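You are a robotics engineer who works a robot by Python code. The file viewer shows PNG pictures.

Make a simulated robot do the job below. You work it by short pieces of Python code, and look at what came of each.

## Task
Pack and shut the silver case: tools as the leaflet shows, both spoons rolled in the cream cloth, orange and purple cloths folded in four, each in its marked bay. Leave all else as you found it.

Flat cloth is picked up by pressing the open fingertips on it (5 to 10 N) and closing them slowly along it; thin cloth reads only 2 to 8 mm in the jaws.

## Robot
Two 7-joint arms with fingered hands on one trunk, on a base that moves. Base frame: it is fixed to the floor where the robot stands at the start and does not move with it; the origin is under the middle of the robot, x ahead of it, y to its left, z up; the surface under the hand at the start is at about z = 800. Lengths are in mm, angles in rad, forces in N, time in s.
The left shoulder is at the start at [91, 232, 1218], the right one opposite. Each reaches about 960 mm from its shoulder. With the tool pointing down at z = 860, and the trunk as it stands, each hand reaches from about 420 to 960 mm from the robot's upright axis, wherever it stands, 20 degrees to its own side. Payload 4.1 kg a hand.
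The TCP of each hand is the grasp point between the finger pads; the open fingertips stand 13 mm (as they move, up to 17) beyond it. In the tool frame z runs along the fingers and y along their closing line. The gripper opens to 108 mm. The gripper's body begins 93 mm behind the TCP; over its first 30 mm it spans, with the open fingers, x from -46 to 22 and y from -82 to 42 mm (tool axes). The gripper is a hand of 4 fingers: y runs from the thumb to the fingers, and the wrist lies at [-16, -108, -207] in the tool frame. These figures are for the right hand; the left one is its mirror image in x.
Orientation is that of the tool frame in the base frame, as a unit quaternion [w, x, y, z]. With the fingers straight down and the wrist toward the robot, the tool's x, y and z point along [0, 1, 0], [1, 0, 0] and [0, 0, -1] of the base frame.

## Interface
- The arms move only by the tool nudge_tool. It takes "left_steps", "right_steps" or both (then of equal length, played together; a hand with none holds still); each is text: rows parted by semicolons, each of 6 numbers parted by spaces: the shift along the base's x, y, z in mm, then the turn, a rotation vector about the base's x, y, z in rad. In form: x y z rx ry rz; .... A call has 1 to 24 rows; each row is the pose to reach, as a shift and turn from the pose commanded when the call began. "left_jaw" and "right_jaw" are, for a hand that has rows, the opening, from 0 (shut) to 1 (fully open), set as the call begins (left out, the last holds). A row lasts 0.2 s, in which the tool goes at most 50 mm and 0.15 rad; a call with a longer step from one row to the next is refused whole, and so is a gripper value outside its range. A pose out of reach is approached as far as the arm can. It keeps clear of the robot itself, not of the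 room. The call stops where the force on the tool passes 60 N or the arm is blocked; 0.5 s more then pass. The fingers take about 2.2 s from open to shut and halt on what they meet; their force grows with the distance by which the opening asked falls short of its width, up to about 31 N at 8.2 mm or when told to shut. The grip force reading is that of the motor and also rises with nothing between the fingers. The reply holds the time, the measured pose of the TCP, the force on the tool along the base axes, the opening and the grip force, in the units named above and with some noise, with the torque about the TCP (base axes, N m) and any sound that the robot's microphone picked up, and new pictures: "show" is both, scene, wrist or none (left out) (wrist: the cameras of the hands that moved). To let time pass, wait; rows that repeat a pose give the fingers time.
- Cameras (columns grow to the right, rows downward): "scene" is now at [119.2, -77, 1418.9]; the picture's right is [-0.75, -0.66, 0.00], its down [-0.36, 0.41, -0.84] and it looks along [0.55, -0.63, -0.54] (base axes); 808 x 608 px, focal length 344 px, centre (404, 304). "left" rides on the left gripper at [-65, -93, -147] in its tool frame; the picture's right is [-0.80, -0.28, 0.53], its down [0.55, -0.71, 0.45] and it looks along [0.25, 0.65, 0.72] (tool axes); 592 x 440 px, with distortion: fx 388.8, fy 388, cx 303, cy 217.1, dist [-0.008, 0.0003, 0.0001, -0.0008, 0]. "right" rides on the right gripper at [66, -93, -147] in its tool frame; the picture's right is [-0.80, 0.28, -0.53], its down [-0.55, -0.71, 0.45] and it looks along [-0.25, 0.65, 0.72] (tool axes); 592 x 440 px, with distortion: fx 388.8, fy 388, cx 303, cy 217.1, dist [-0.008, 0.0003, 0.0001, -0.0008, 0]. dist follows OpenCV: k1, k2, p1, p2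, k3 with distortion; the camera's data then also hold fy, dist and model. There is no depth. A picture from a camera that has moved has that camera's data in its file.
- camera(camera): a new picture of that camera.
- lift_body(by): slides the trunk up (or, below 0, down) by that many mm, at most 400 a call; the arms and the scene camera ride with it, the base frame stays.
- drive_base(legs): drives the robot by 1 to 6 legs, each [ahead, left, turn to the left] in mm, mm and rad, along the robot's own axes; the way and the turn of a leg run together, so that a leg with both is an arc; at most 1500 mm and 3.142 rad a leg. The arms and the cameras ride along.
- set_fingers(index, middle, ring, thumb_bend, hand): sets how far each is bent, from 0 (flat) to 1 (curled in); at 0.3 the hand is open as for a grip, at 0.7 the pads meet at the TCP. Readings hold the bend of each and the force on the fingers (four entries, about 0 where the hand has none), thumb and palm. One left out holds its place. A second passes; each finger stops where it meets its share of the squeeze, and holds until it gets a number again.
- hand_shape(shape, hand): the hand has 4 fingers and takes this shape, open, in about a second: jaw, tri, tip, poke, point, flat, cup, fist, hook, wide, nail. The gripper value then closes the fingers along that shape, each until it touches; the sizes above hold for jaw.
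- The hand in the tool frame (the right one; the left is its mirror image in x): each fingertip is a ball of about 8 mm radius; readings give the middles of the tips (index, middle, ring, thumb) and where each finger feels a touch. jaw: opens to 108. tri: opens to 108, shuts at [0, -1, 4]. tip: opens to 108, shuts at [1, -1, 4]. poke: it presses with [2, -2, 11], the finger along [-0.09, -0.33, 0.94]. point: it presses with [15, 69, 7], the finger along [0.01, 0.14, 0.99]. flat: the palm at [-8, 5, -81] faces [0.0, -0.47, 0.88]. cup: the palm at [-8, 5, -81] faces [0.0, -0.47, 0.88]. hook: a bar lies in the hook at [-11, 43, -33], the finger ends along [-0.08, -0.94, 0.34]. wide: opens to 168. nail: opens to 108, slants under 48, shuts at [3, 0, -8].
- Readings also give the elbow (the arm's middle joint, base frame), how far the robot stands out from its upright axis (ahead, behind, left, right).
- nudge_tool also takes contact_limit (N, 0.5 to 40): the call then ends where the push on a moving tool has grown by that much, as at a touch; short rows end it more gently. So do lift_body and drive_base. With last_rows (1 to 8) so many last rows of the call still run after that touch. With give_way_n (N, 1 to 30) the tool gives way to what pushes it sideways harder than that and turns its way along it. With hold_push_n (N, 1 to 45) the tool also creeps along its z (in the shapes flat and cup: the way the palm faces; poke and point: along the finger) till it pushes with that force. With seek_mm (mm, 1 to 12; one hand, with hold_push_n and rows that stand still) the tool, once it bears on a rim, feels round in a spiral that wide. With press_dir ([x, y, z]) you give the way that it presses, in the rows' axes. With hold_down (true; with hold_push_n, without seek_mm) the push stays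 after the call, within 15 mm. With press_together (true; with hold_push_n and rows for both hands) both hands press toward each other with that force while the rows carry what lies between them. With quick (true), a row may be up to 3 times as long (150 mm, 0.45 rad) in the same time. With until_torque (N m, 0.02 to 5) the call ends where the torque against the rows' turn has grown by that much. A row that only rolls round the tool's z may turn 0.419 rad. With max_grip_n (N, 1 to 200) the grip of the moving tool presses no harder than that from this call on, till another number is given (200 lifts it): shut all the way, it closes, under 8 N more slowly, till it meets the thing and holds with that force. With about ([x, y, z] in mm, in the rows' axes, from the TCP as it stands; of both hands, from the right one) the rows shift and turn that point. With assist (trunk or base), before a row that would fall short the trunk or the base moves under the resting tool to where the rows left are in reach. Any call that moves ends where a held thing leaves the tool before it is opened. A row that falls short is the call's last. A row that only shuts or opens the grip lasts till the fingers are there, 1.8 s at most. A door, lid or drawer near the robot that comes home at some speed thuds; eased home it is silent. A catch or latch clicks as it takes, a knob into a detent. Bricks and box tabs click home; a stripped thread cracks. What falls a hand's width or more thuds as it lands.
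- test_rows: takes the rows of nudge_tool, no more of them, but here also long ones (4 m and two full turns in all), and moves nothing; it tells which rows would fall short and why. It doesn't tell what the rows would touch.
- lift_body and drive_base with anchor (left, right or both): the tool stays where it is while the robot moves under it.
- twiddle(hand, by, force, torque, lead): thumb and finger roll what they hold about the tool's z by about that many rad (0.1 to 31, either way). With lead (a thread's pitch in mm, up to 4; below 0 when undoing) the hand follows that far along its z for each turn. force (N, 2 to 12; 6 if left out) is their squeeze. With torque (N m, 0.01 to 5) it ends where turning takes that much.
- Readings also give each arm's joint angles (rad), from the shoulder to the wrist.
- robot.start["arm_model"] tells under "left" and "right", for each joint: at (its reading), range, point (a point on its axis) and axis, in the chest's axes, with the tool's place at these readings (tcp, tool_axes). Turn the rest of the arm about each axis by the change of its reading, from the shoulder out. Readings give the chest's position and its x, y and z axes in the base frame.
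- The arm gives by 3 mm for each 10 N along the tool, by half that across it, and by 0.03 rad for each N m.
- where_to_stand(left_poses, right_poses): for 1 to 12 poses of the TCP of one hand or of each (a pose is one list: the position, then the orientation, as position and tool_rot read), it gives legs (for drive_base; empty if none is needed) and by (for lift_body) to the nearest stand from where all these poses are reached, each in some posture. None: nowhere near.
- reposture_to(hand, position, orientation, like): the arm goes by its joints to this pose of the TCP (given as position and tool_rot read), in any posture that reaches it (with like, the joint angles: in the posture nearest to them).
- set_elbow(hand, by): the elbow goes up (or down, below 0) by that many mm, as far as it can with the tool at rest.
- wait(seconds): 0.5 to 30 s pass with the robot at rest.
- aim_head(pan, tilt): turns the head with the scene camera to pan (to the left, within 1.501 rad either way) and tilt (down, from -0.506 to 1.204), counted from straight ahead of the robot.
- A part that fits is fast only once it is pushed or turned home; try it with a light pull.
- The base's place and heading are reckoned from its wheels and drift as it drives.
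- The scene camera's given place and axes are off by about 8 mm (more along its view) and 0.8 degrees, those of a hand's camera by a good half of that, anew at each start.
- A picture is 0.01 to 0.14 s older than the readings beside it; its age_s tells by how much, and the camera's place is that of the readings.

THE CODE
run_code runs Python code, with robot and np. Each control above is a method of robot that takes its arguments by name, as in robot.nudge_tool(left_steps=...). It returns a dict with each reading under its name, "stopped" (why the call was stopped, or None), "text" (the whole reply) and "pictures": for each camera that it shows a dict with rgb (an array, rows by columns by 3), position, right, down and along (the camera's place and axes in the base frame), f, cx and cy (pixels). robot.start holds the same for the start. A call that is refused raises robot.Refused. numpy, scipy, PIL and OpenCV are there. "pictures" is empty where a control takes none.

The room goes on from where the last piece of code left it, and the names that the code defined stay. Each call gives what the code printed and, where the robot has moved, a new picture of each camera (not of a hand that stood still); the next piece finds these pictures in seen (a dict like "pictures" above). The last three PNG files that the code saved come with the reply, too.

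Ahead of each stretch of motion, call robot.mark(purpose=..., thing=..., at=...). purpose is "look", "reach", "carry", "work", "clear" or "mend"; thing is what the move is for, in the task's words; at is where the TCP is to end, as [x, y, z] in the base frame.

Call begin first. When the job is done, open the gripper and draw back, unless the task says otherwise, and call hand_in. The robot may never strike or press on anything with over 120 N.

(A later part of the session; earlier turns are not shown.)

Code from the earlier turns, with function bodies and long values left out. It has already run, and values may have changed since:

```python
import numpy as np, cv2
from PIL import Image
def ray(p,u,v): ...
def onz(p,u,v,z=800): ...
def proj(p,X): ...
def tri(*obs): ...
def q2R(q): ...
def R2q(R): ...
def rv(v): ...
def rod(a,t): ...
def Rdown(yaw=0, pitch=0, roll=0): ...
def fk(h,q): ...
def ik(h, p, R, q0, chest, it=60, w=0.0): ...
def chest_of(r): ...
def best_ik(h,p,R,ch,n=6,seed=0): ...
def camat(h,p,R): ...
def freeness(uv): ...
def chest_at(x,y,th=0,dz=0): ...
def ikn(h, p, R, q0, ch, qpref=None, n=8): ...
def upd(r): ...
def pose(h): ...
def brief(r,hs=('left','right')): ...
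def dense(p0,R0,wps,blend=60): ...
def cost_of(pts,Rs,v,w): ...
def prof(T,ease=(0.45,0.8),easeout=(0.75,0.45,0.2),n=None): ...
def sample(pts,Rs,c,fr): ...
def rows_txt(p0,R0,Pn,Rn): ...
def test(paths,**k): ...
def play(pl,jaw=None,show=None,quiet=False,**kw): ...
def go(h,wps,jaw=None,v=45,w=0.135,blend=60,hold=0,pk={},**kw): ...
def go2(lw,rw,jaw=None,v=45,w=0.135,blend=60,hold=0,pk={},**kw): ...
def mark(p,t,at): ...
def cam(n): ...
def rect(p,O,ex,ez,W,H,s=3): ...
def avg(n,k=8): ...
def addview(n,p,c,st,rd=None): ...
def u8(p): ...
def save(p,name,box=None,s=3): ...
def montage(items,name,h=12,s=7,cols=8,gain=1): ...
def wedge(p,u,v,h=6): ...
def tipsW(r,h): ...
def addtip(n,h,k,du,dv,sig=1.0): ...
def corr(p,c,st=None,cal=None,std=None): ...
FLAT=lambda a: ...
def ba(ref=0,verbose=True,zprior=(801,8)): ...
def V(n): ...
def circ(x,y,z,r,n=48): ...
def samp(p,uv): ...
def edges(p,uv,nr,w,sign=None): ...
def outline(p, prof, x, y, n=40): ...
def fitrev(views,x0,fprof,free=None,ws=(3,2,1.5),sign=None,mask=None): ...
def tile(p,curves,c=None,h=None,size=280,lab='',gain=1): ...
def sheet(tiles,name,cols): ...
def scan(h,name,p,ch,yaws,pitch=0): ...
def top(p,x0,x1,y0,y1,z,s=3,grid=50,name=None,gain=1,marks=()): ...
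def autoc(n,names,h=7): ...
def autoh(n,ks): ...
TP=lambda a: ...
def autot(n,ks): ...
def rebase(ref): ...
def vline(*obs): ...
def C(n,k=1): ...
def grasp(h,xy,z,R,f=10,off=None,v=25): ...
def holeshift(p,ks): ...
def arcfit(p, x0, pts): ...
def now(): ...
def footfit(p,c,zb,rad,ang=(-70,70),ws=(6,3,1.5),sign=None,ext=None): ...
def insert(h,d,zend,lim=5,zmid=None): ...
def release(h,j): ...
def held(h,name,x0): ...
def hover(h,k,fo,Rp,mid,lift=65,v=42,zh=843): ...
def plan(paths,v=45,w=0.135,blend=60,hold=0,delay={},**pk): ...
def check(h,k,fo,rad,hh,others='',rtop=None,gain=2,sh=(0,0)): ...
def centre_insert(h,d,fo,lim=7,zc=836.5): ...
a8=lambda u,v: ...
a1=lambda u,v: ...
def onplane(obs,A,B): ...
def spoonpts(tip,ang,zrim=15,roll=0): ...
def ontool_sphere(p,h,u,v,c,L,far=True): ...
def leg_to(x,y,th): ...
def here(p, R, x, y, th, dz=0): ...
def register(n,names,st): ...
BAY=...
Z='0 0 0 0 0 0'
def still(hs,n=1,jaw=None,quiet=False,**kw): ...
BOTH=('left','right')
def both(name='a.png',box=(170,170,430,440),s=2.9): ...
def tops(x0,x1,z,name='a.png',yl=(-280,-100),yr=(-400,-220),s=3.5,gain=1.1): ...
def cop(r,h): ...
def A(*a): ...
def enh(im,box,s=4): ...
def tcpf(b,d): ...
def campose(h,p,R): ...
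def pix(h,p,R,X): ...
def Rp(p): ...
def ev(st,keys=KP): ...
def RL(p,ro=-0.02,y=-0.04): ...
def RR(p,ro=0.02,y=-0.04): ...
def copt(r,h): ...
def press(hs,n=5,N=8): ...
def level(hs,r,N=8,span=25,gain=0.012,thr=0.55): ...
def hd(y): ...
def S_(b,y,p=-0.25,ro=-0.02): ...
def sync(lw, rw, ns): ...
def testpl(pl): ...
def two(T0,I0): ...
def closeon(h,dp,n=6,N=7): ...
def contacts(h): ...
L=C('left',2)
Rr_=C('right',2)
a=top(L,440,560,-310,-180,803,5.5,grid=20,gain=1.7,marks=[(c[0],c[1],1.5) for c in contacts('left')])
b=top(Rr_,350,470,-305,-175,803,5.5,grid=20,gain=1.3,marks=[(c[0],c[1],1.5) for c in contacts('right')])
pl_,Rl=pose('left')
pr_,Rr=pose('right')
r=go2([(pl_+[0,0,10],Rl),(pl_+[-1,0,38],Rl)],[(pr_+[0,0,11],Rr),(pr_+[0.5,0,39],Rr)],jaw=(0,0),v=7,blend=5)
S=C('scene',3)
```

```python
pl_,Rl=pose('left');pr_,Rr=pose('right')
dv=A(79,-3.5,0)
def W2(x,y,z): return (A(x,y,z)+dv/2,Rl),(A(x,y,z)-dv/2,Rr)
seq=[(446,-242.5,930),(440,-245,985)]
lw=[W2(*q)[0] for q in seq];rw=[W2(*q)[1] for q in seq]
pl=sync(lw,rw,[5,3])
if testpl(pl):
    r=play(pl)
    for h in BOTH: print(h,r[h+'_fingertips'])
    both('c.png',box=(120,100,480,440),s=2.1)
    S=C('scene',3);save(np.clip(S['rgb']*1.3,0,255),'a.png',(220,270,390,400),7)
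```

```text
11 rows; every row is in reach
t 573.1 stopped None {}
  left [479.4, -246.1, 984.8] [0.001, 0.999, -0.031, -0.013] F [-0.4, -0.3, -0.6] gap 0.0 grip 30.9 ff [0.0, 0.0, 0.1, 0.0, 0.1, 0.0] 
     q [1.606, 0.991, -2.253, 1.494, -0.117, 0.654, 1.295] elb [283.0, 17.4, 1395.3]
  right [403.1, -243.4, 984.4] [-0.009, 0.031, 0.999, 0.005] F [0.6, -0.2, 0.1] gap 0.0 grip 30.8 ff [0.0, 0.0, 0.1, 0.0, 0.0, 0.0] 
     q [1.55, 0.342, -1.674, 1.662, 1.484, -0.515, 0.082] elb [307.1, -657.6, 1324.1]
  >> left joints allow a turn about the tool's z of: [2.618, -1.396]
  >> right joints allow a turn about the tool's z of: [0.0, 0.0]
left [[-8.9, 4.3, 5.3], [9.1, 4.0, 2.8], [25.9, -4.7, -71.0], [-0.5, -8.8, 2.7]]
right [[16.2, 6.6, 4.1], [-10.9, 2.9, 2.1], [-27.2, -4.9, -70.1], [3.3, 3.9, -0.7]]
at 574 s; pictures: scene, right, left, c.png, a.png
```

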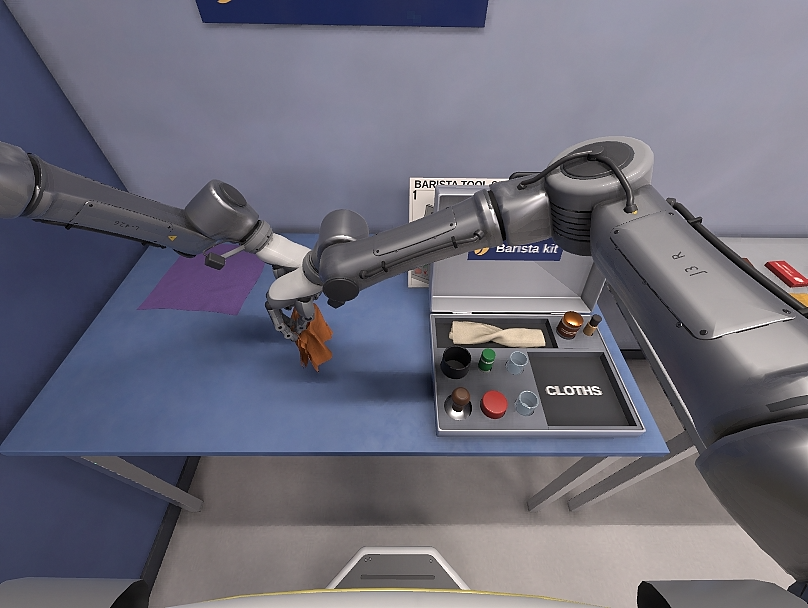

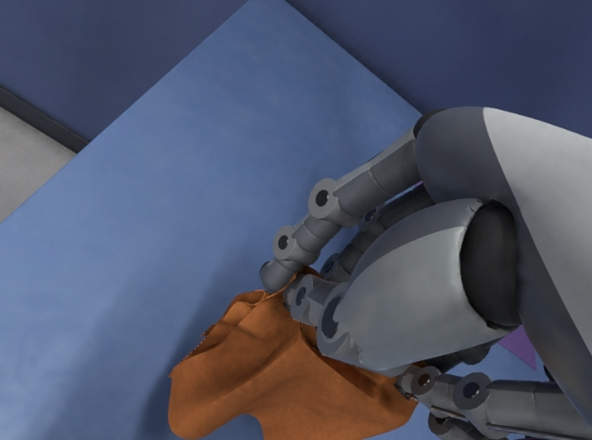

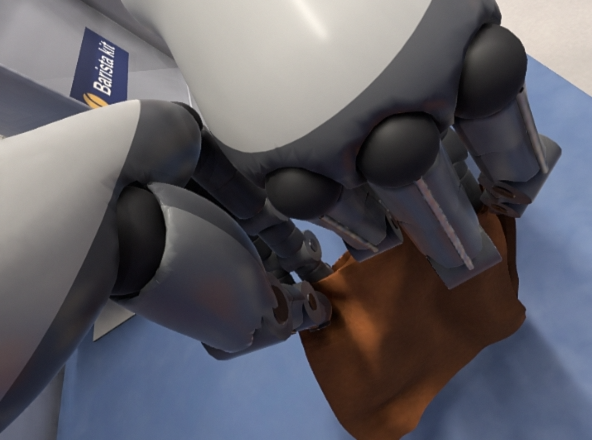

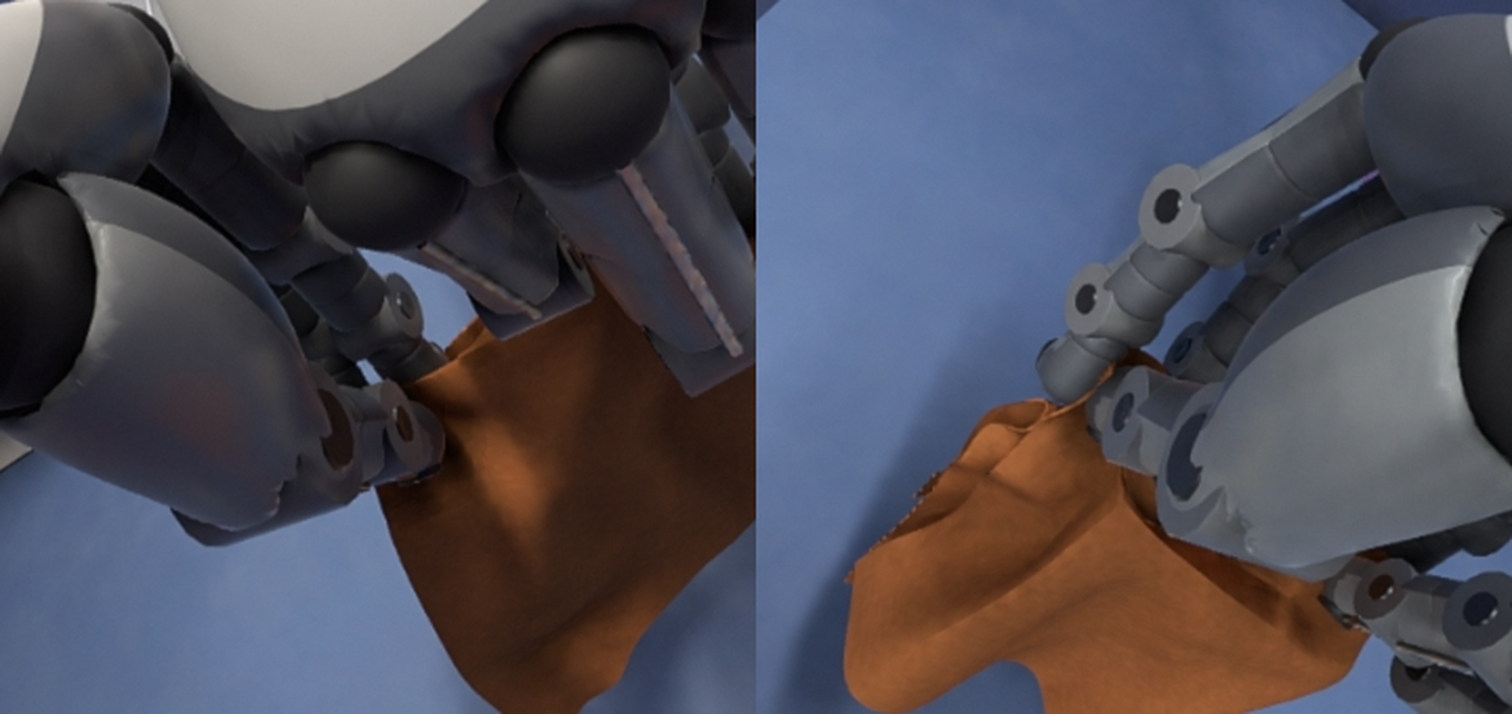

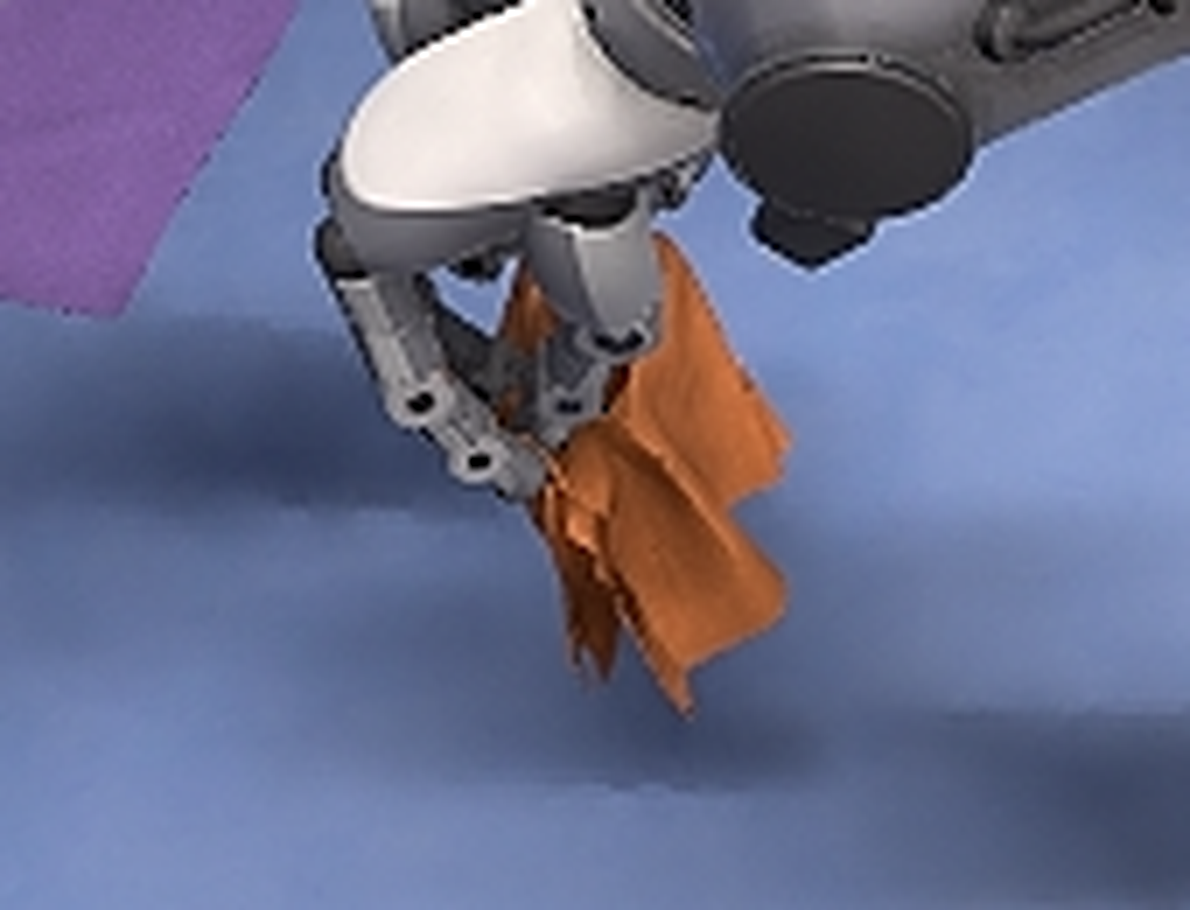

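```python
dv=A(80.5,-4,0)
seq=[(420,-255,1040),(357,-290,1066)]
lw=[W2(*q)[0] for q in seq];rw=[W2(*q)[1] for q in seq]
pl=sync(lw,rw,[3,4])
if testpl(pl):
    mark('carry','orange cloth',(365,-741,1066))
    r=play(pl)
    for h in BOTH: print(h,r[h+'_fingertips'])
    if not r['stopped']:
        r=upd(robot.drive_base(legs=[[0,-450,0]]));brief(r);print(r['robot x, y, heading'])
        for h in BOTH: print(h,r[h+'_fingertips'])
```

```text
10 rows; every row is in reach
t 576.3 stopped None {}
  left [397.2, -291.4, 1066.5] [0.001, 0.999, -0.031, -0.013] F [-2.2, 0.6, 0.1] gap 0.0 grip 31.1 ff [0.0, 0.0, 0.0, 0.2, 0.1, 0.1] 
     q [1.826, 1.105, -2.283, 1.857, -0.278, 0.51, 1.564] elb [251.1, 30.3, 1464.7]
  right [315.9, -286.4, 1066.3] [-0.009, 0.031, 0.999, 0.005] F [1.7, 0.3, 0.8] gap 0.0 grip 30.6 ff [0.1, 0.0, 0.0, 0.0, 0.0, 0.0] 
     q [1.623, 0.557, -1.627, 2.096, 1.23, -0.599, 0.463] elb [296.9, -727.3, 1372.9]
  >> left joints allow a turn about the tool's z of: [2.793, -1.396]
  >> right joints allow a turn about the tool's z of: [2.443, -0.175]
left [[-8.9, 4.3, 5.3], [8.6, 2.8, 2.8], [25.9, -4.7, -71.0], [-0.5, -8.8, 2.7]]
right [[14.4, 7.5, 4.2], [-10.9, 2.9, 2.1], [-27.2, -4.9, -70.1], [3.4, 4.2, -0.9]]
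t 579.6 stopped None {}
  left [364.0, -732.0, 1067.6] [0.001, 0.999, -0.03, -0.013] F [-2.4, -1.1, 0.2] gap 0.0 grip 30.9 ff [0.0, 0.1, 0.1, 0.0, 0.0, 0.1] 
     q [1.826, 1.105, -2.281, 1.857, -0.278, 0.51, 1.564] elb [216.2, -406.9, 1463.5]
  right [281.4, -727.1, 1065.5] [-0.009, 0.03, 0.999, 0.005] F [1.9, 0.8, -0.8] gap 0.0 grip 30.9 ff [0.0, 0.0, 0.0, 0.0, 0.0, 0.0] 
     q [1.623, 0.557, -1.627, 2.096, 1.23, -0.599, 0.463] elb [265.0, -1170.0, 1373.9]
[-186.1, -841.9, -0.067]
left [[-8.9, 4.3, 5.3], [8.6, 2.8, 2.8], [25.9, -4.7, -71.0], [-0.5, -8.8, 2.7]]
right [[12.7, 10.7, 6.1], [-10.3, 2.5, 2.9], [-27.2, -4.9, -70.1], [3.4, 4.2, -0.9]]
at 580 s; pictures: scene, right, left
```

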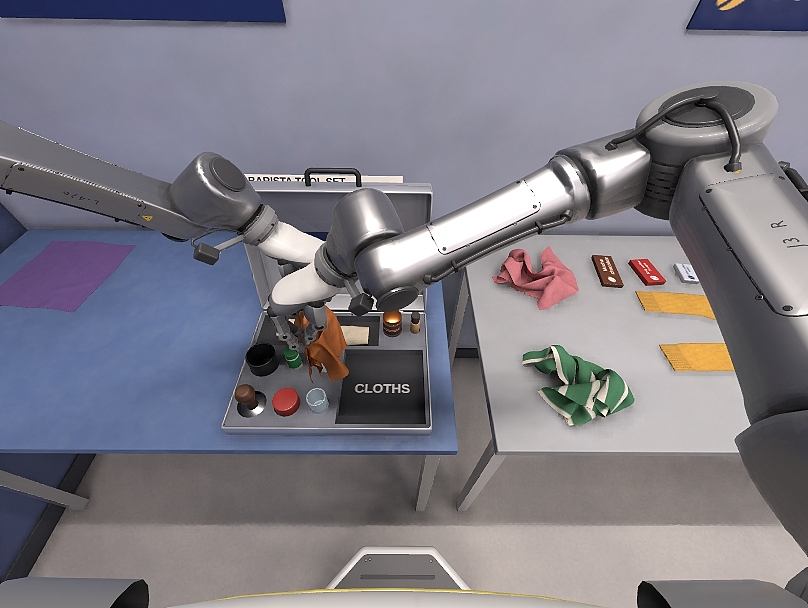

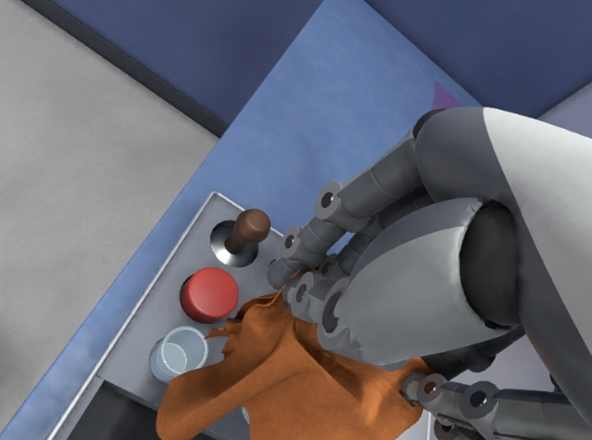

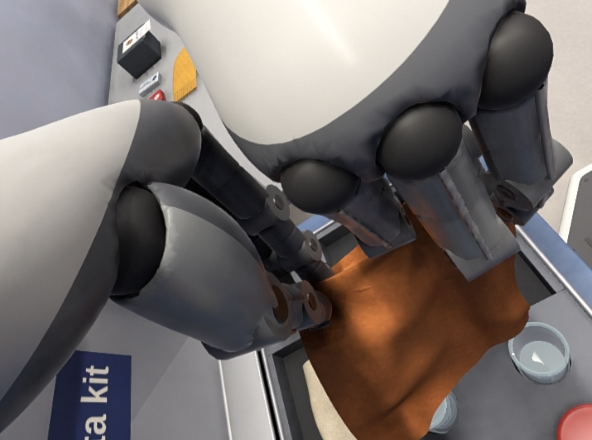

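```python
S=C('scene',5)
print(BAY['cloth'])
top(S,180,580,-1000,-500,831,2.6,grid=50,name='a.png',gain=1.5,marks=[(b[0],b[1],2) for b in BAY['cloth']]+[(b[0],b[1],2) for b in BAY['spoon']])
save(np.clip(S['rgb']*1.4,0,255),'b.png',(260,280,440,440),7)
Rr_=C('right',2);save(np.clip(Rr_['rgb']*1.4,0,255),'c.png',(120,240,460,440),3.6)
```

```text
[[ 420.35 -751.43]
 [ 239.37 -740.11]
 [ 228.04 -927.09]
 [ 409.02 -937.41]]
at 580 s; pictures: a.png, b.png, c.png
```

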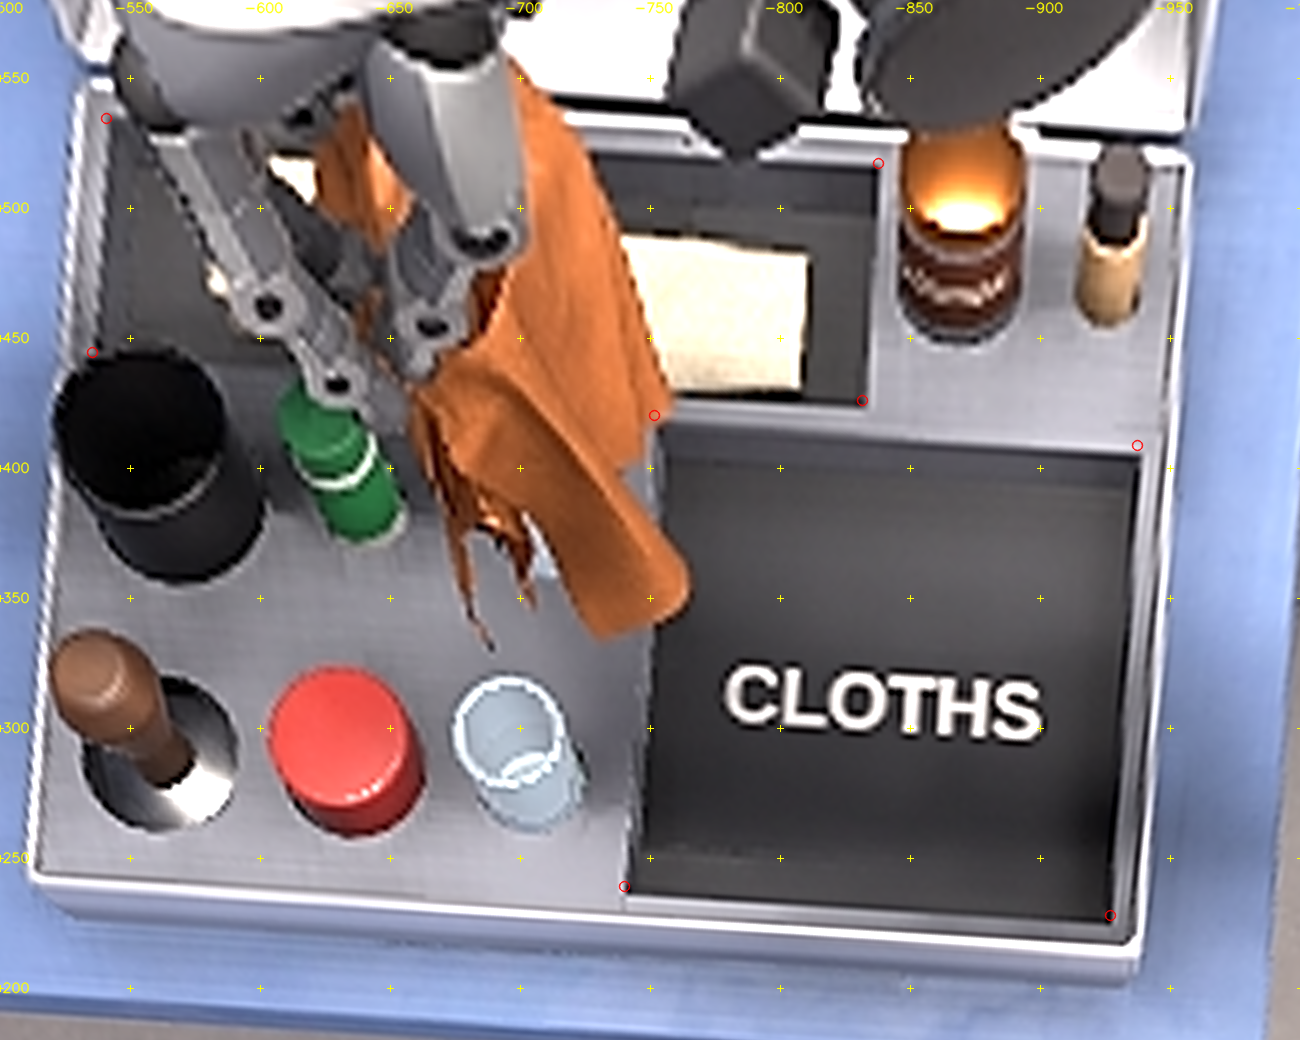

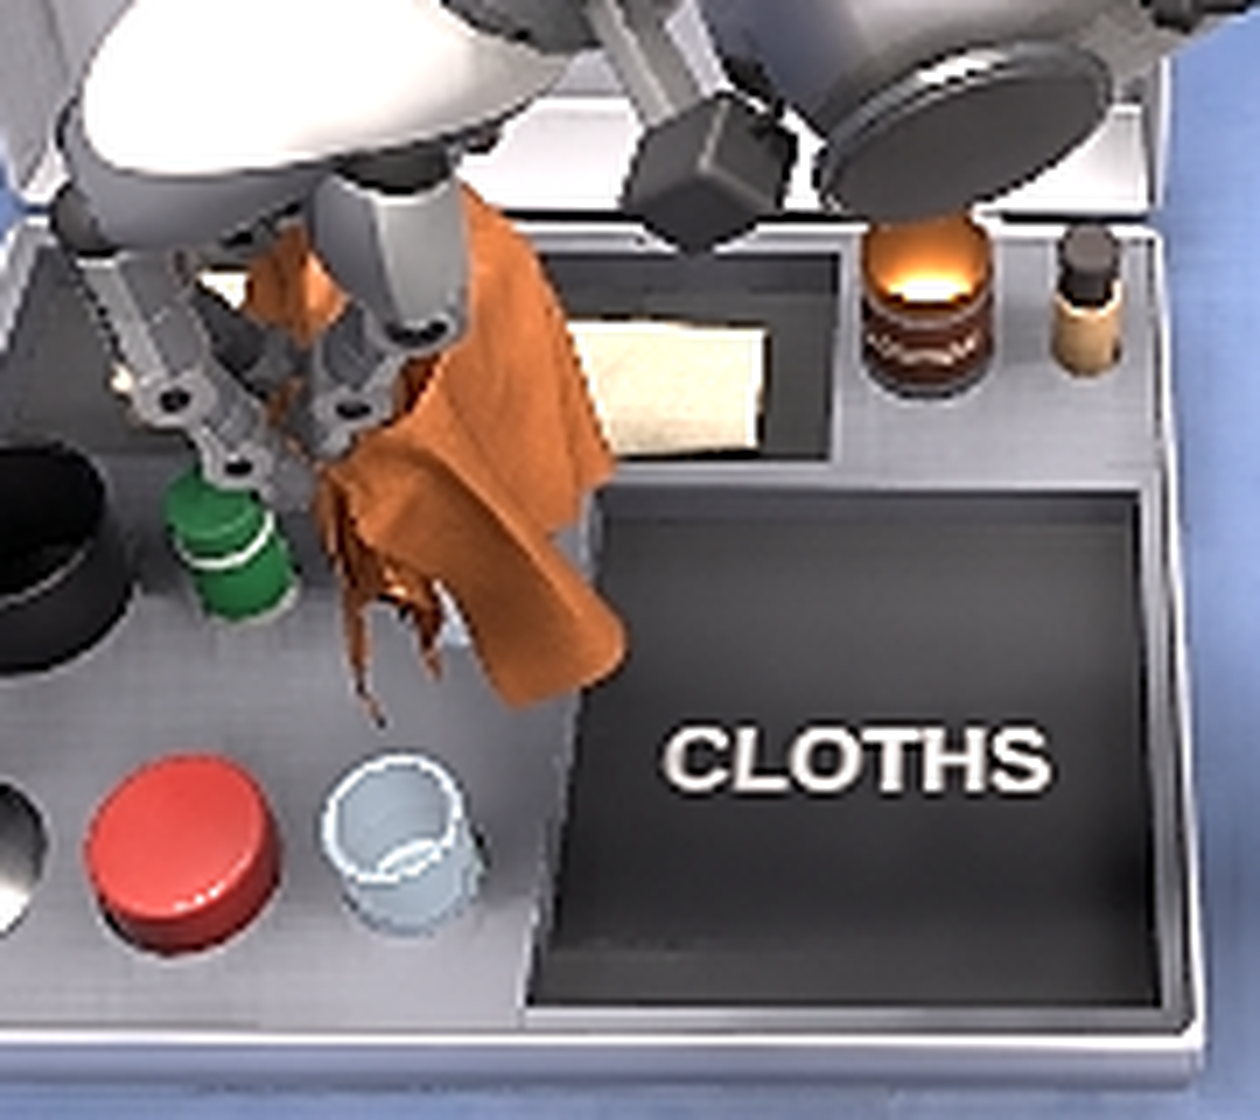

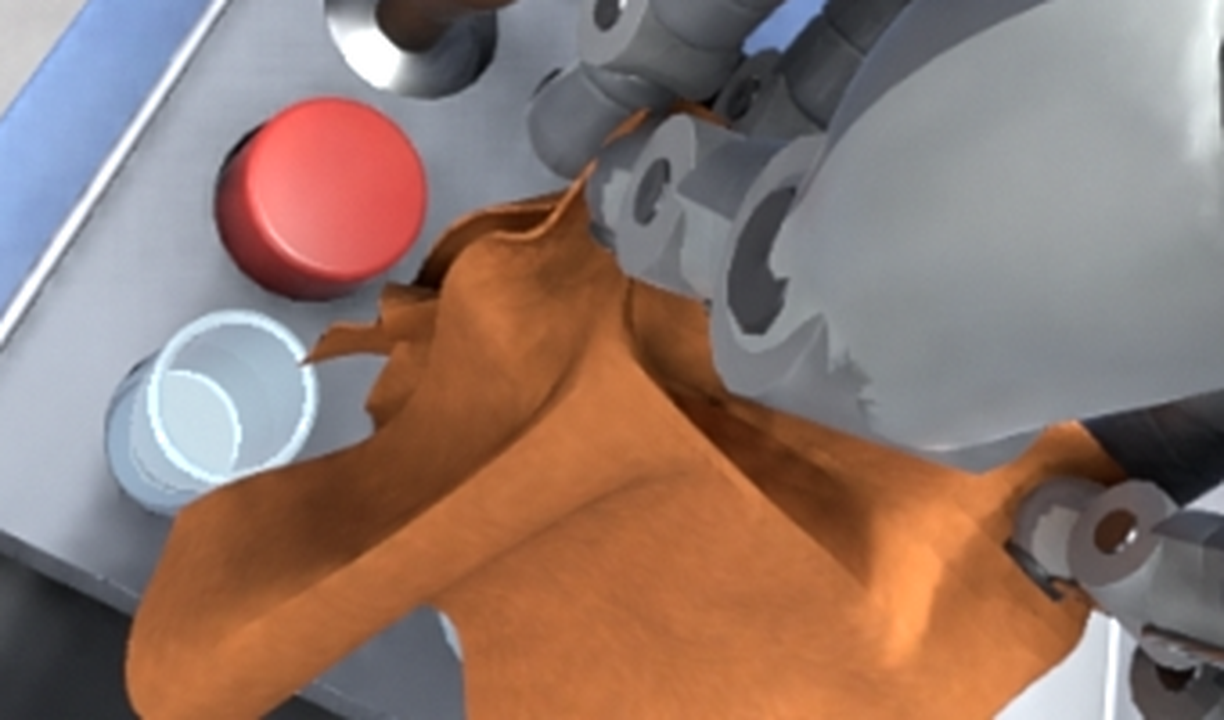

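```python
print('N-left',tri((S,314.3,383.3),(Rr_,204.5,341)))
print('F ?',tri((S,321.9,376.5),(Rr_,222,353)),tri((S,321.9,376.5),(Rr_,226,322)))
print('N-right',tri((S,333.6,381),(Rr_,169,383)))
print('flute',tri((S,349,372),(Rr_,158,432)))
L=C('left',2);save(np.clip(L['rgb']*2,0,255),'c.png',(280,180,592,440),4)
save(np.clip(S['rgb']*1.6,0,255),'b.png',(295,335,355,390),18)
```

```text
N-left (array([ 280.1 , -709.9 ,  924.61]), [2.0, 2.0])
F ? (array([ 289.37, -721.72,  938.14]), [6.8, 6.8]) (array([ 264.14, -728.81,  993.01]), [13.2, 13.2])
N-right (array([ 262.13, -753.13,  961.42]), [1.9, 1.9])
flute (array([ 261.37, -782.85,  991.51]), [3.2, 3.2])
at 580 s; pictures: c.png, b.png
```

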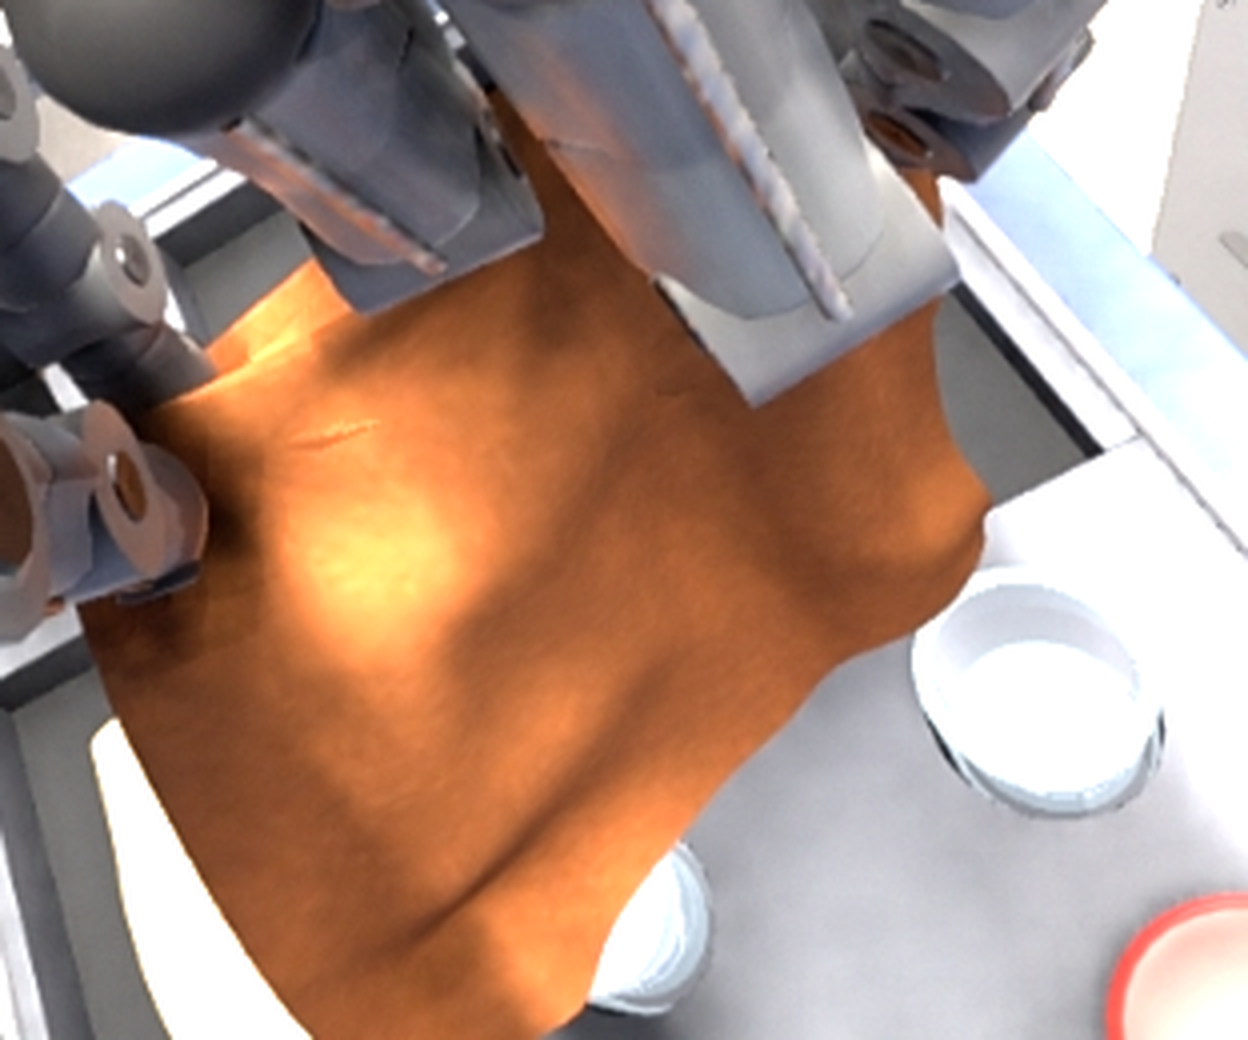

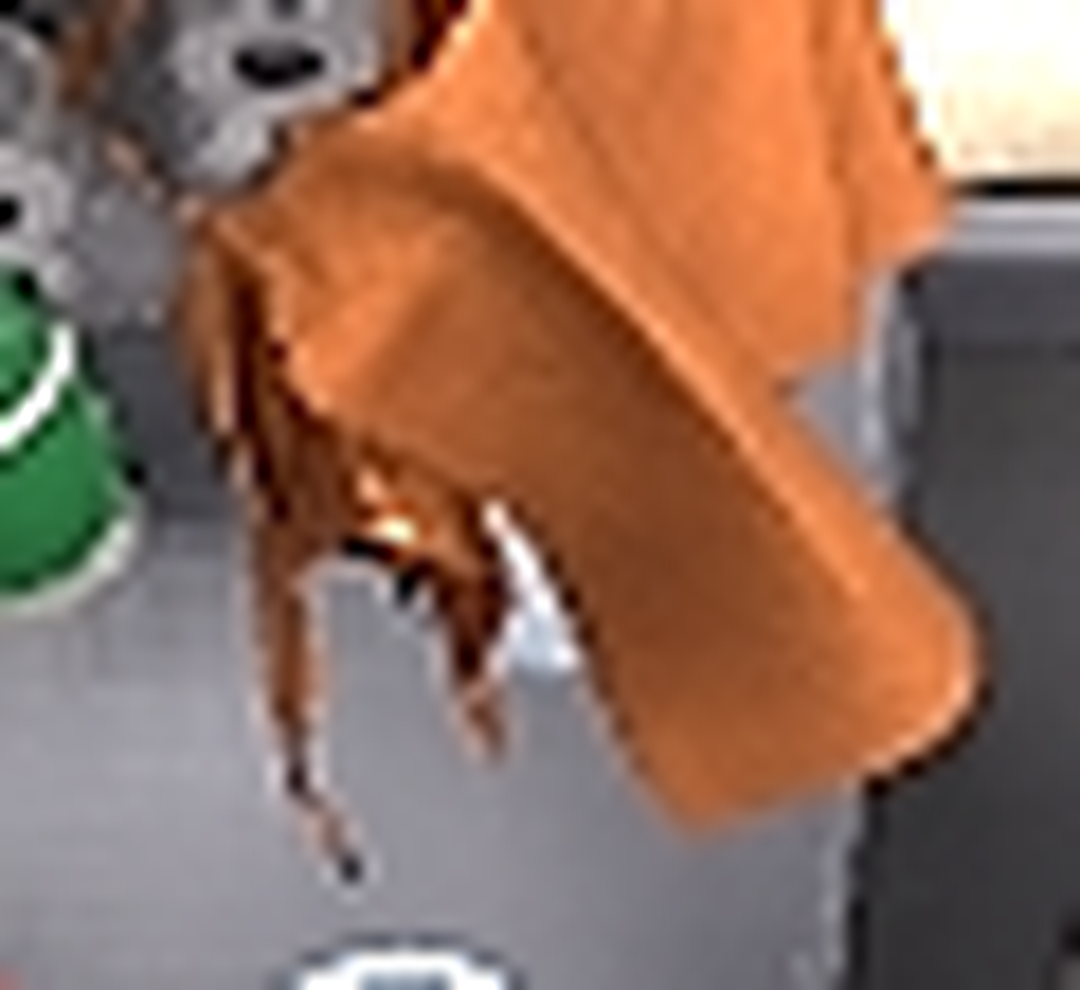

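```python
pl_,Rl=pose('left');pr_,Rr=pose('right')
dv=A(77.5,-4.5,0)
def xb(y): return 319+0.06*(y+792)
seq=[(xb(-860),-860,1045),(xb(-972),-972,990),(xb(-975),-975,958),(xb(-925),-925,930),(xb(-865),-865,886),(xb(-820),-820,853)]
lw=[W2(*q)[0] for q in seq];rw=[W2(*q)[1] for q in seq]
pl=sync(lw,rw,[4,4,2,3,4,4])
print(np.round((pl['left'][0]+pl['right'][0])/2))
ok=testpl(pl)
e=W2(xb(-792),-792,839);testpl(sync(lw+[e[0]],rw+[e[1]],[4,4,2,3,4,3,2]))
```

```text
[[ 322. -740. 1065.]
 [ 321. -764. 1061.]
 [ 319. -795. 1056.]
 [ 317. -827. 1050.]
 [ 315. -859. 1042.]
 [ 313. -888. 1031.]
 [ 312. -916. 1017.]
 [ 310. -943. 1004.]
 [ 309. -964.  989.]
 [ 308. -972.  974.]
 [ 308. -969.  960.]
 [ 309. -958.  949.]
 [ 310. -942.  939.]
 [ 311. -926.  929.]
 [ 312. -910.  919.]
 [ 313. -895.  908.]
 [ 314. -880.  897.]
 [ 315. -866.  887.]
 [ 315. -854.  878.]
 [ 316. -843.  870.]
 [ 317. -832.  862.]
 [ 317. -824.  856.]
 [ 317. -820.  853.]
 [ 317. -820.  853.]]
24 rows; every row is in reach
25 rows; every row is in reach
at 580 s; pictures: scene
```

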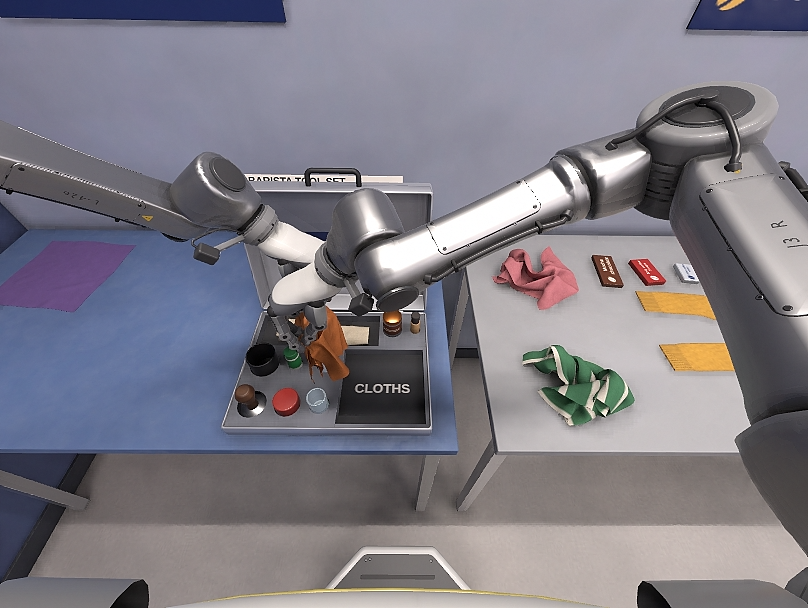

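```python
seq=[(322,-745,1064)]+seq
lw=[W2(*q)[0] for q in seq];rw=[W2(*q)[1] for q in seq]
pl=sync(lw,rw,[1,3,4,2,3,4,4])
mark('carry','orange cloth',lw[-1][0])
r=play(pl)
for h in BOTH: print(h,r[h+'_fingertips'])
S=C('scene',3);save(np.clip(S['rgb']*1.4,0,255),'b.png',(290,290,460,440),7)
both('c.png',box=(120,100,480,440),s=2.1)
```

```text
t 585.8 stopped None {}
  left [355.5, -821.8, 853.0] [0.001, 0.999, -0.03, -0.013] F [0.5, 0.2, 0.3] gap 0.0 grip 31.0 ff [0.1, 0.0, 0.1, 0.0, 0.1, 0.0] 
     q [1.377, 0.726, -2.145, 1.581, -0.251, 0.244, 1.44] elb [281.8, -487.0, 1285.4]
  right [278.8, -816.8, 853.4] [-0.008, 0.031, 0.999, 0.003] F [-0.5, 0.2, -0.5] gap 0.0 grip 31.0 ff [0.0, 0.0, 0.0, 0.0, 0.0, 0.0] 
     q [1.138, 0.6, -1.726, 1.944, 0.899, -0.531, 0.236] elb [218.5, -1237.1, 1195.2]
  >> left joints allow a turn about the tool's z of: [2.793, -1.571]
  >> right joints allow a turn about the tool's z of: [2.094, -0.175]
left [[-8.9, 4.3, 5.3], [8.6, 2.8, 2.8], [25.9, -4.7, -71.0], [-0.5, -8.8, 2.7]]
right [[12.7, 10.7, 6.1], [-10.3, 2.5, 2.9], [-27.2, -4.9, -70.1], [3.4, 4.2, -0.9]]
at 586 s; pictures: scene, right, left, b.png, c.png
```

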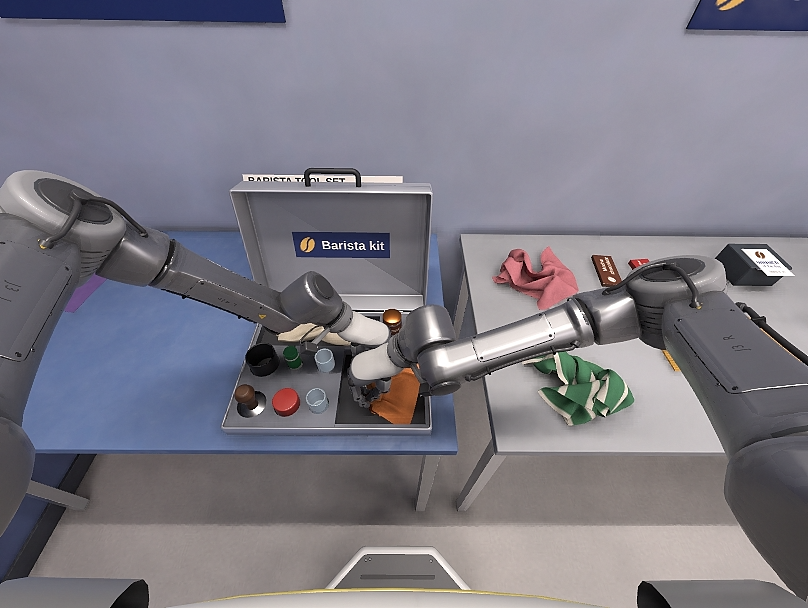

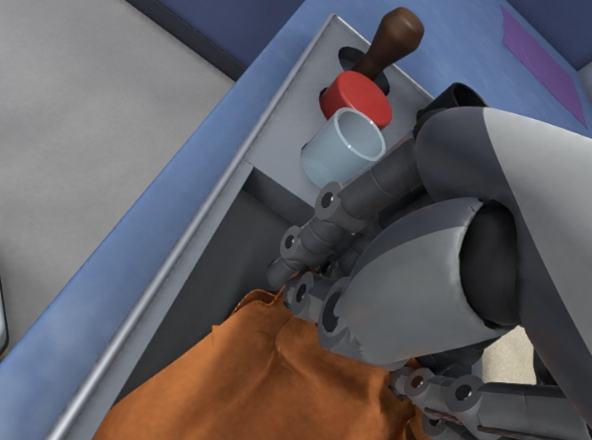

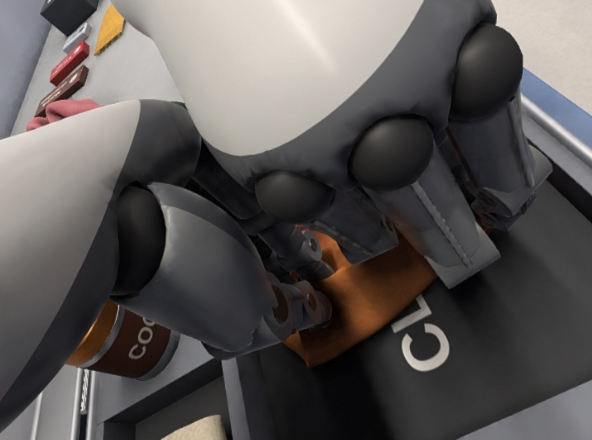

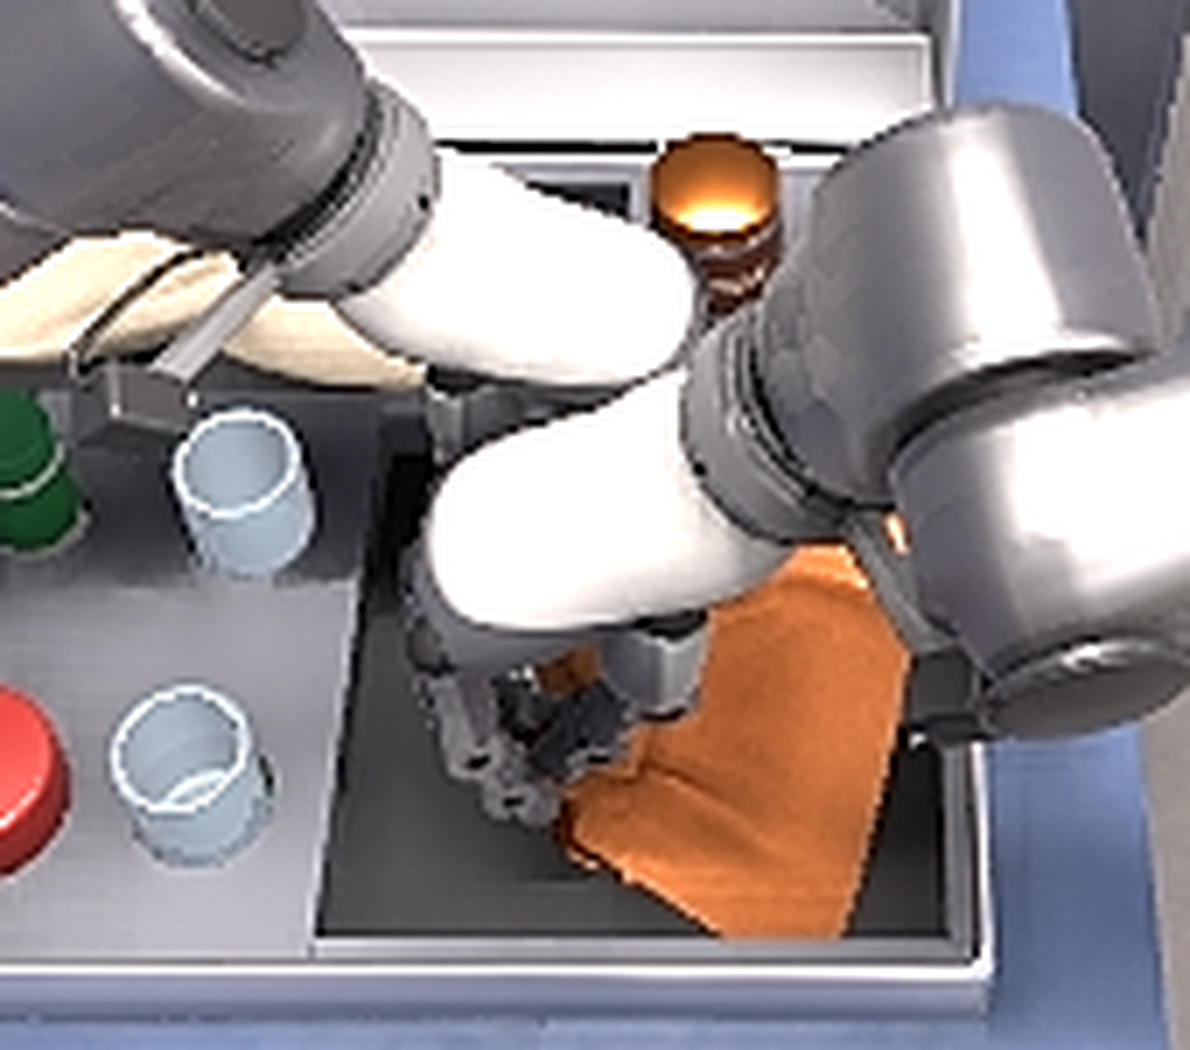

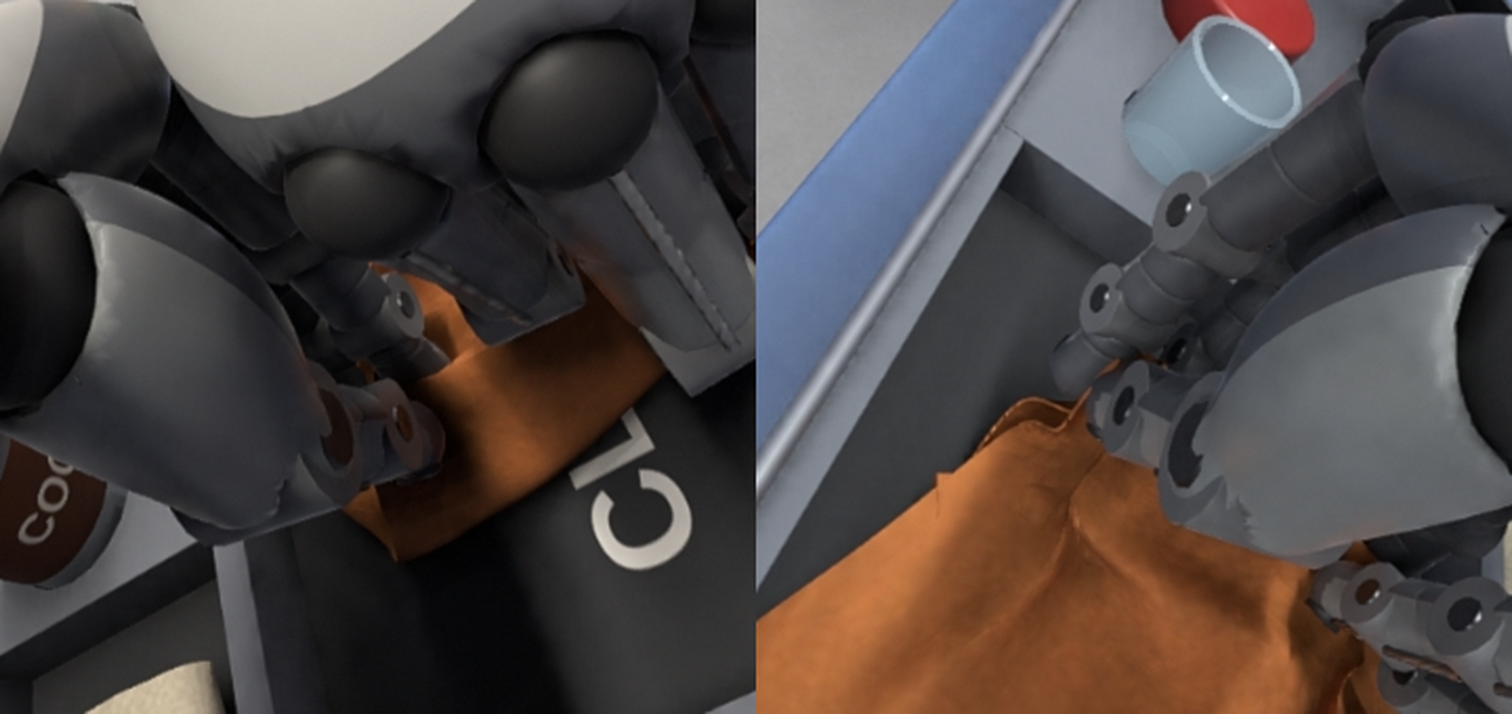

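```python
seq=[(320,-805,842),(322,-793,833)]
lw=[W2(*q)[0] for q in seq];rw=[W2(*q)[1] for q in seq]
pl=sync(lw,rw,[3,3])
r=play(pl,contact_limit=4)
S=C('scene',3);save(np.clip(S['rgb']*1.4,0,255),'b.png',(290,290,460,440),7)
both('c.png',box=(120,100,480,440),s=2.1)
```

```text
t 588.1 stopped None {}
  left [361.4, -796.6, 833.0] [0.001, 0.999, -0.03, -0.013] F [-0.5, -0.8, 1.3] gap 0.0 grip 31.4 ff [0.1, 0.0, 0.0, 0.0, 0.0, 0.1] 
     q [1.312, 0.756, -2.122, 1.538, -0.258, 0.281, 1.381] elb [276.0, -470.7, 1271.6]
  right [282.4, -790.4, 833.6] [-0.008, 0.029, 1.0, 0.008] F [0.4, -0.6, 0.6] gap 0.0 grip 31.3 ff [0.1, 0.0, 0.0, 0.0, 0.1, 0.0] 
     q [1.114, 0.52, -1.724, 1.855, 0.894, -0.518, 0.229] elb [221.2, -1206.4, 1175.8]
  >> left joints allow a turn about the tool's z of: [2.793, -1.396]
  >> right joints allow a turn about the tool's z of: [2.269, -0.175]
at 588 s; pictures: scene, right, left, b.png, c.png
```

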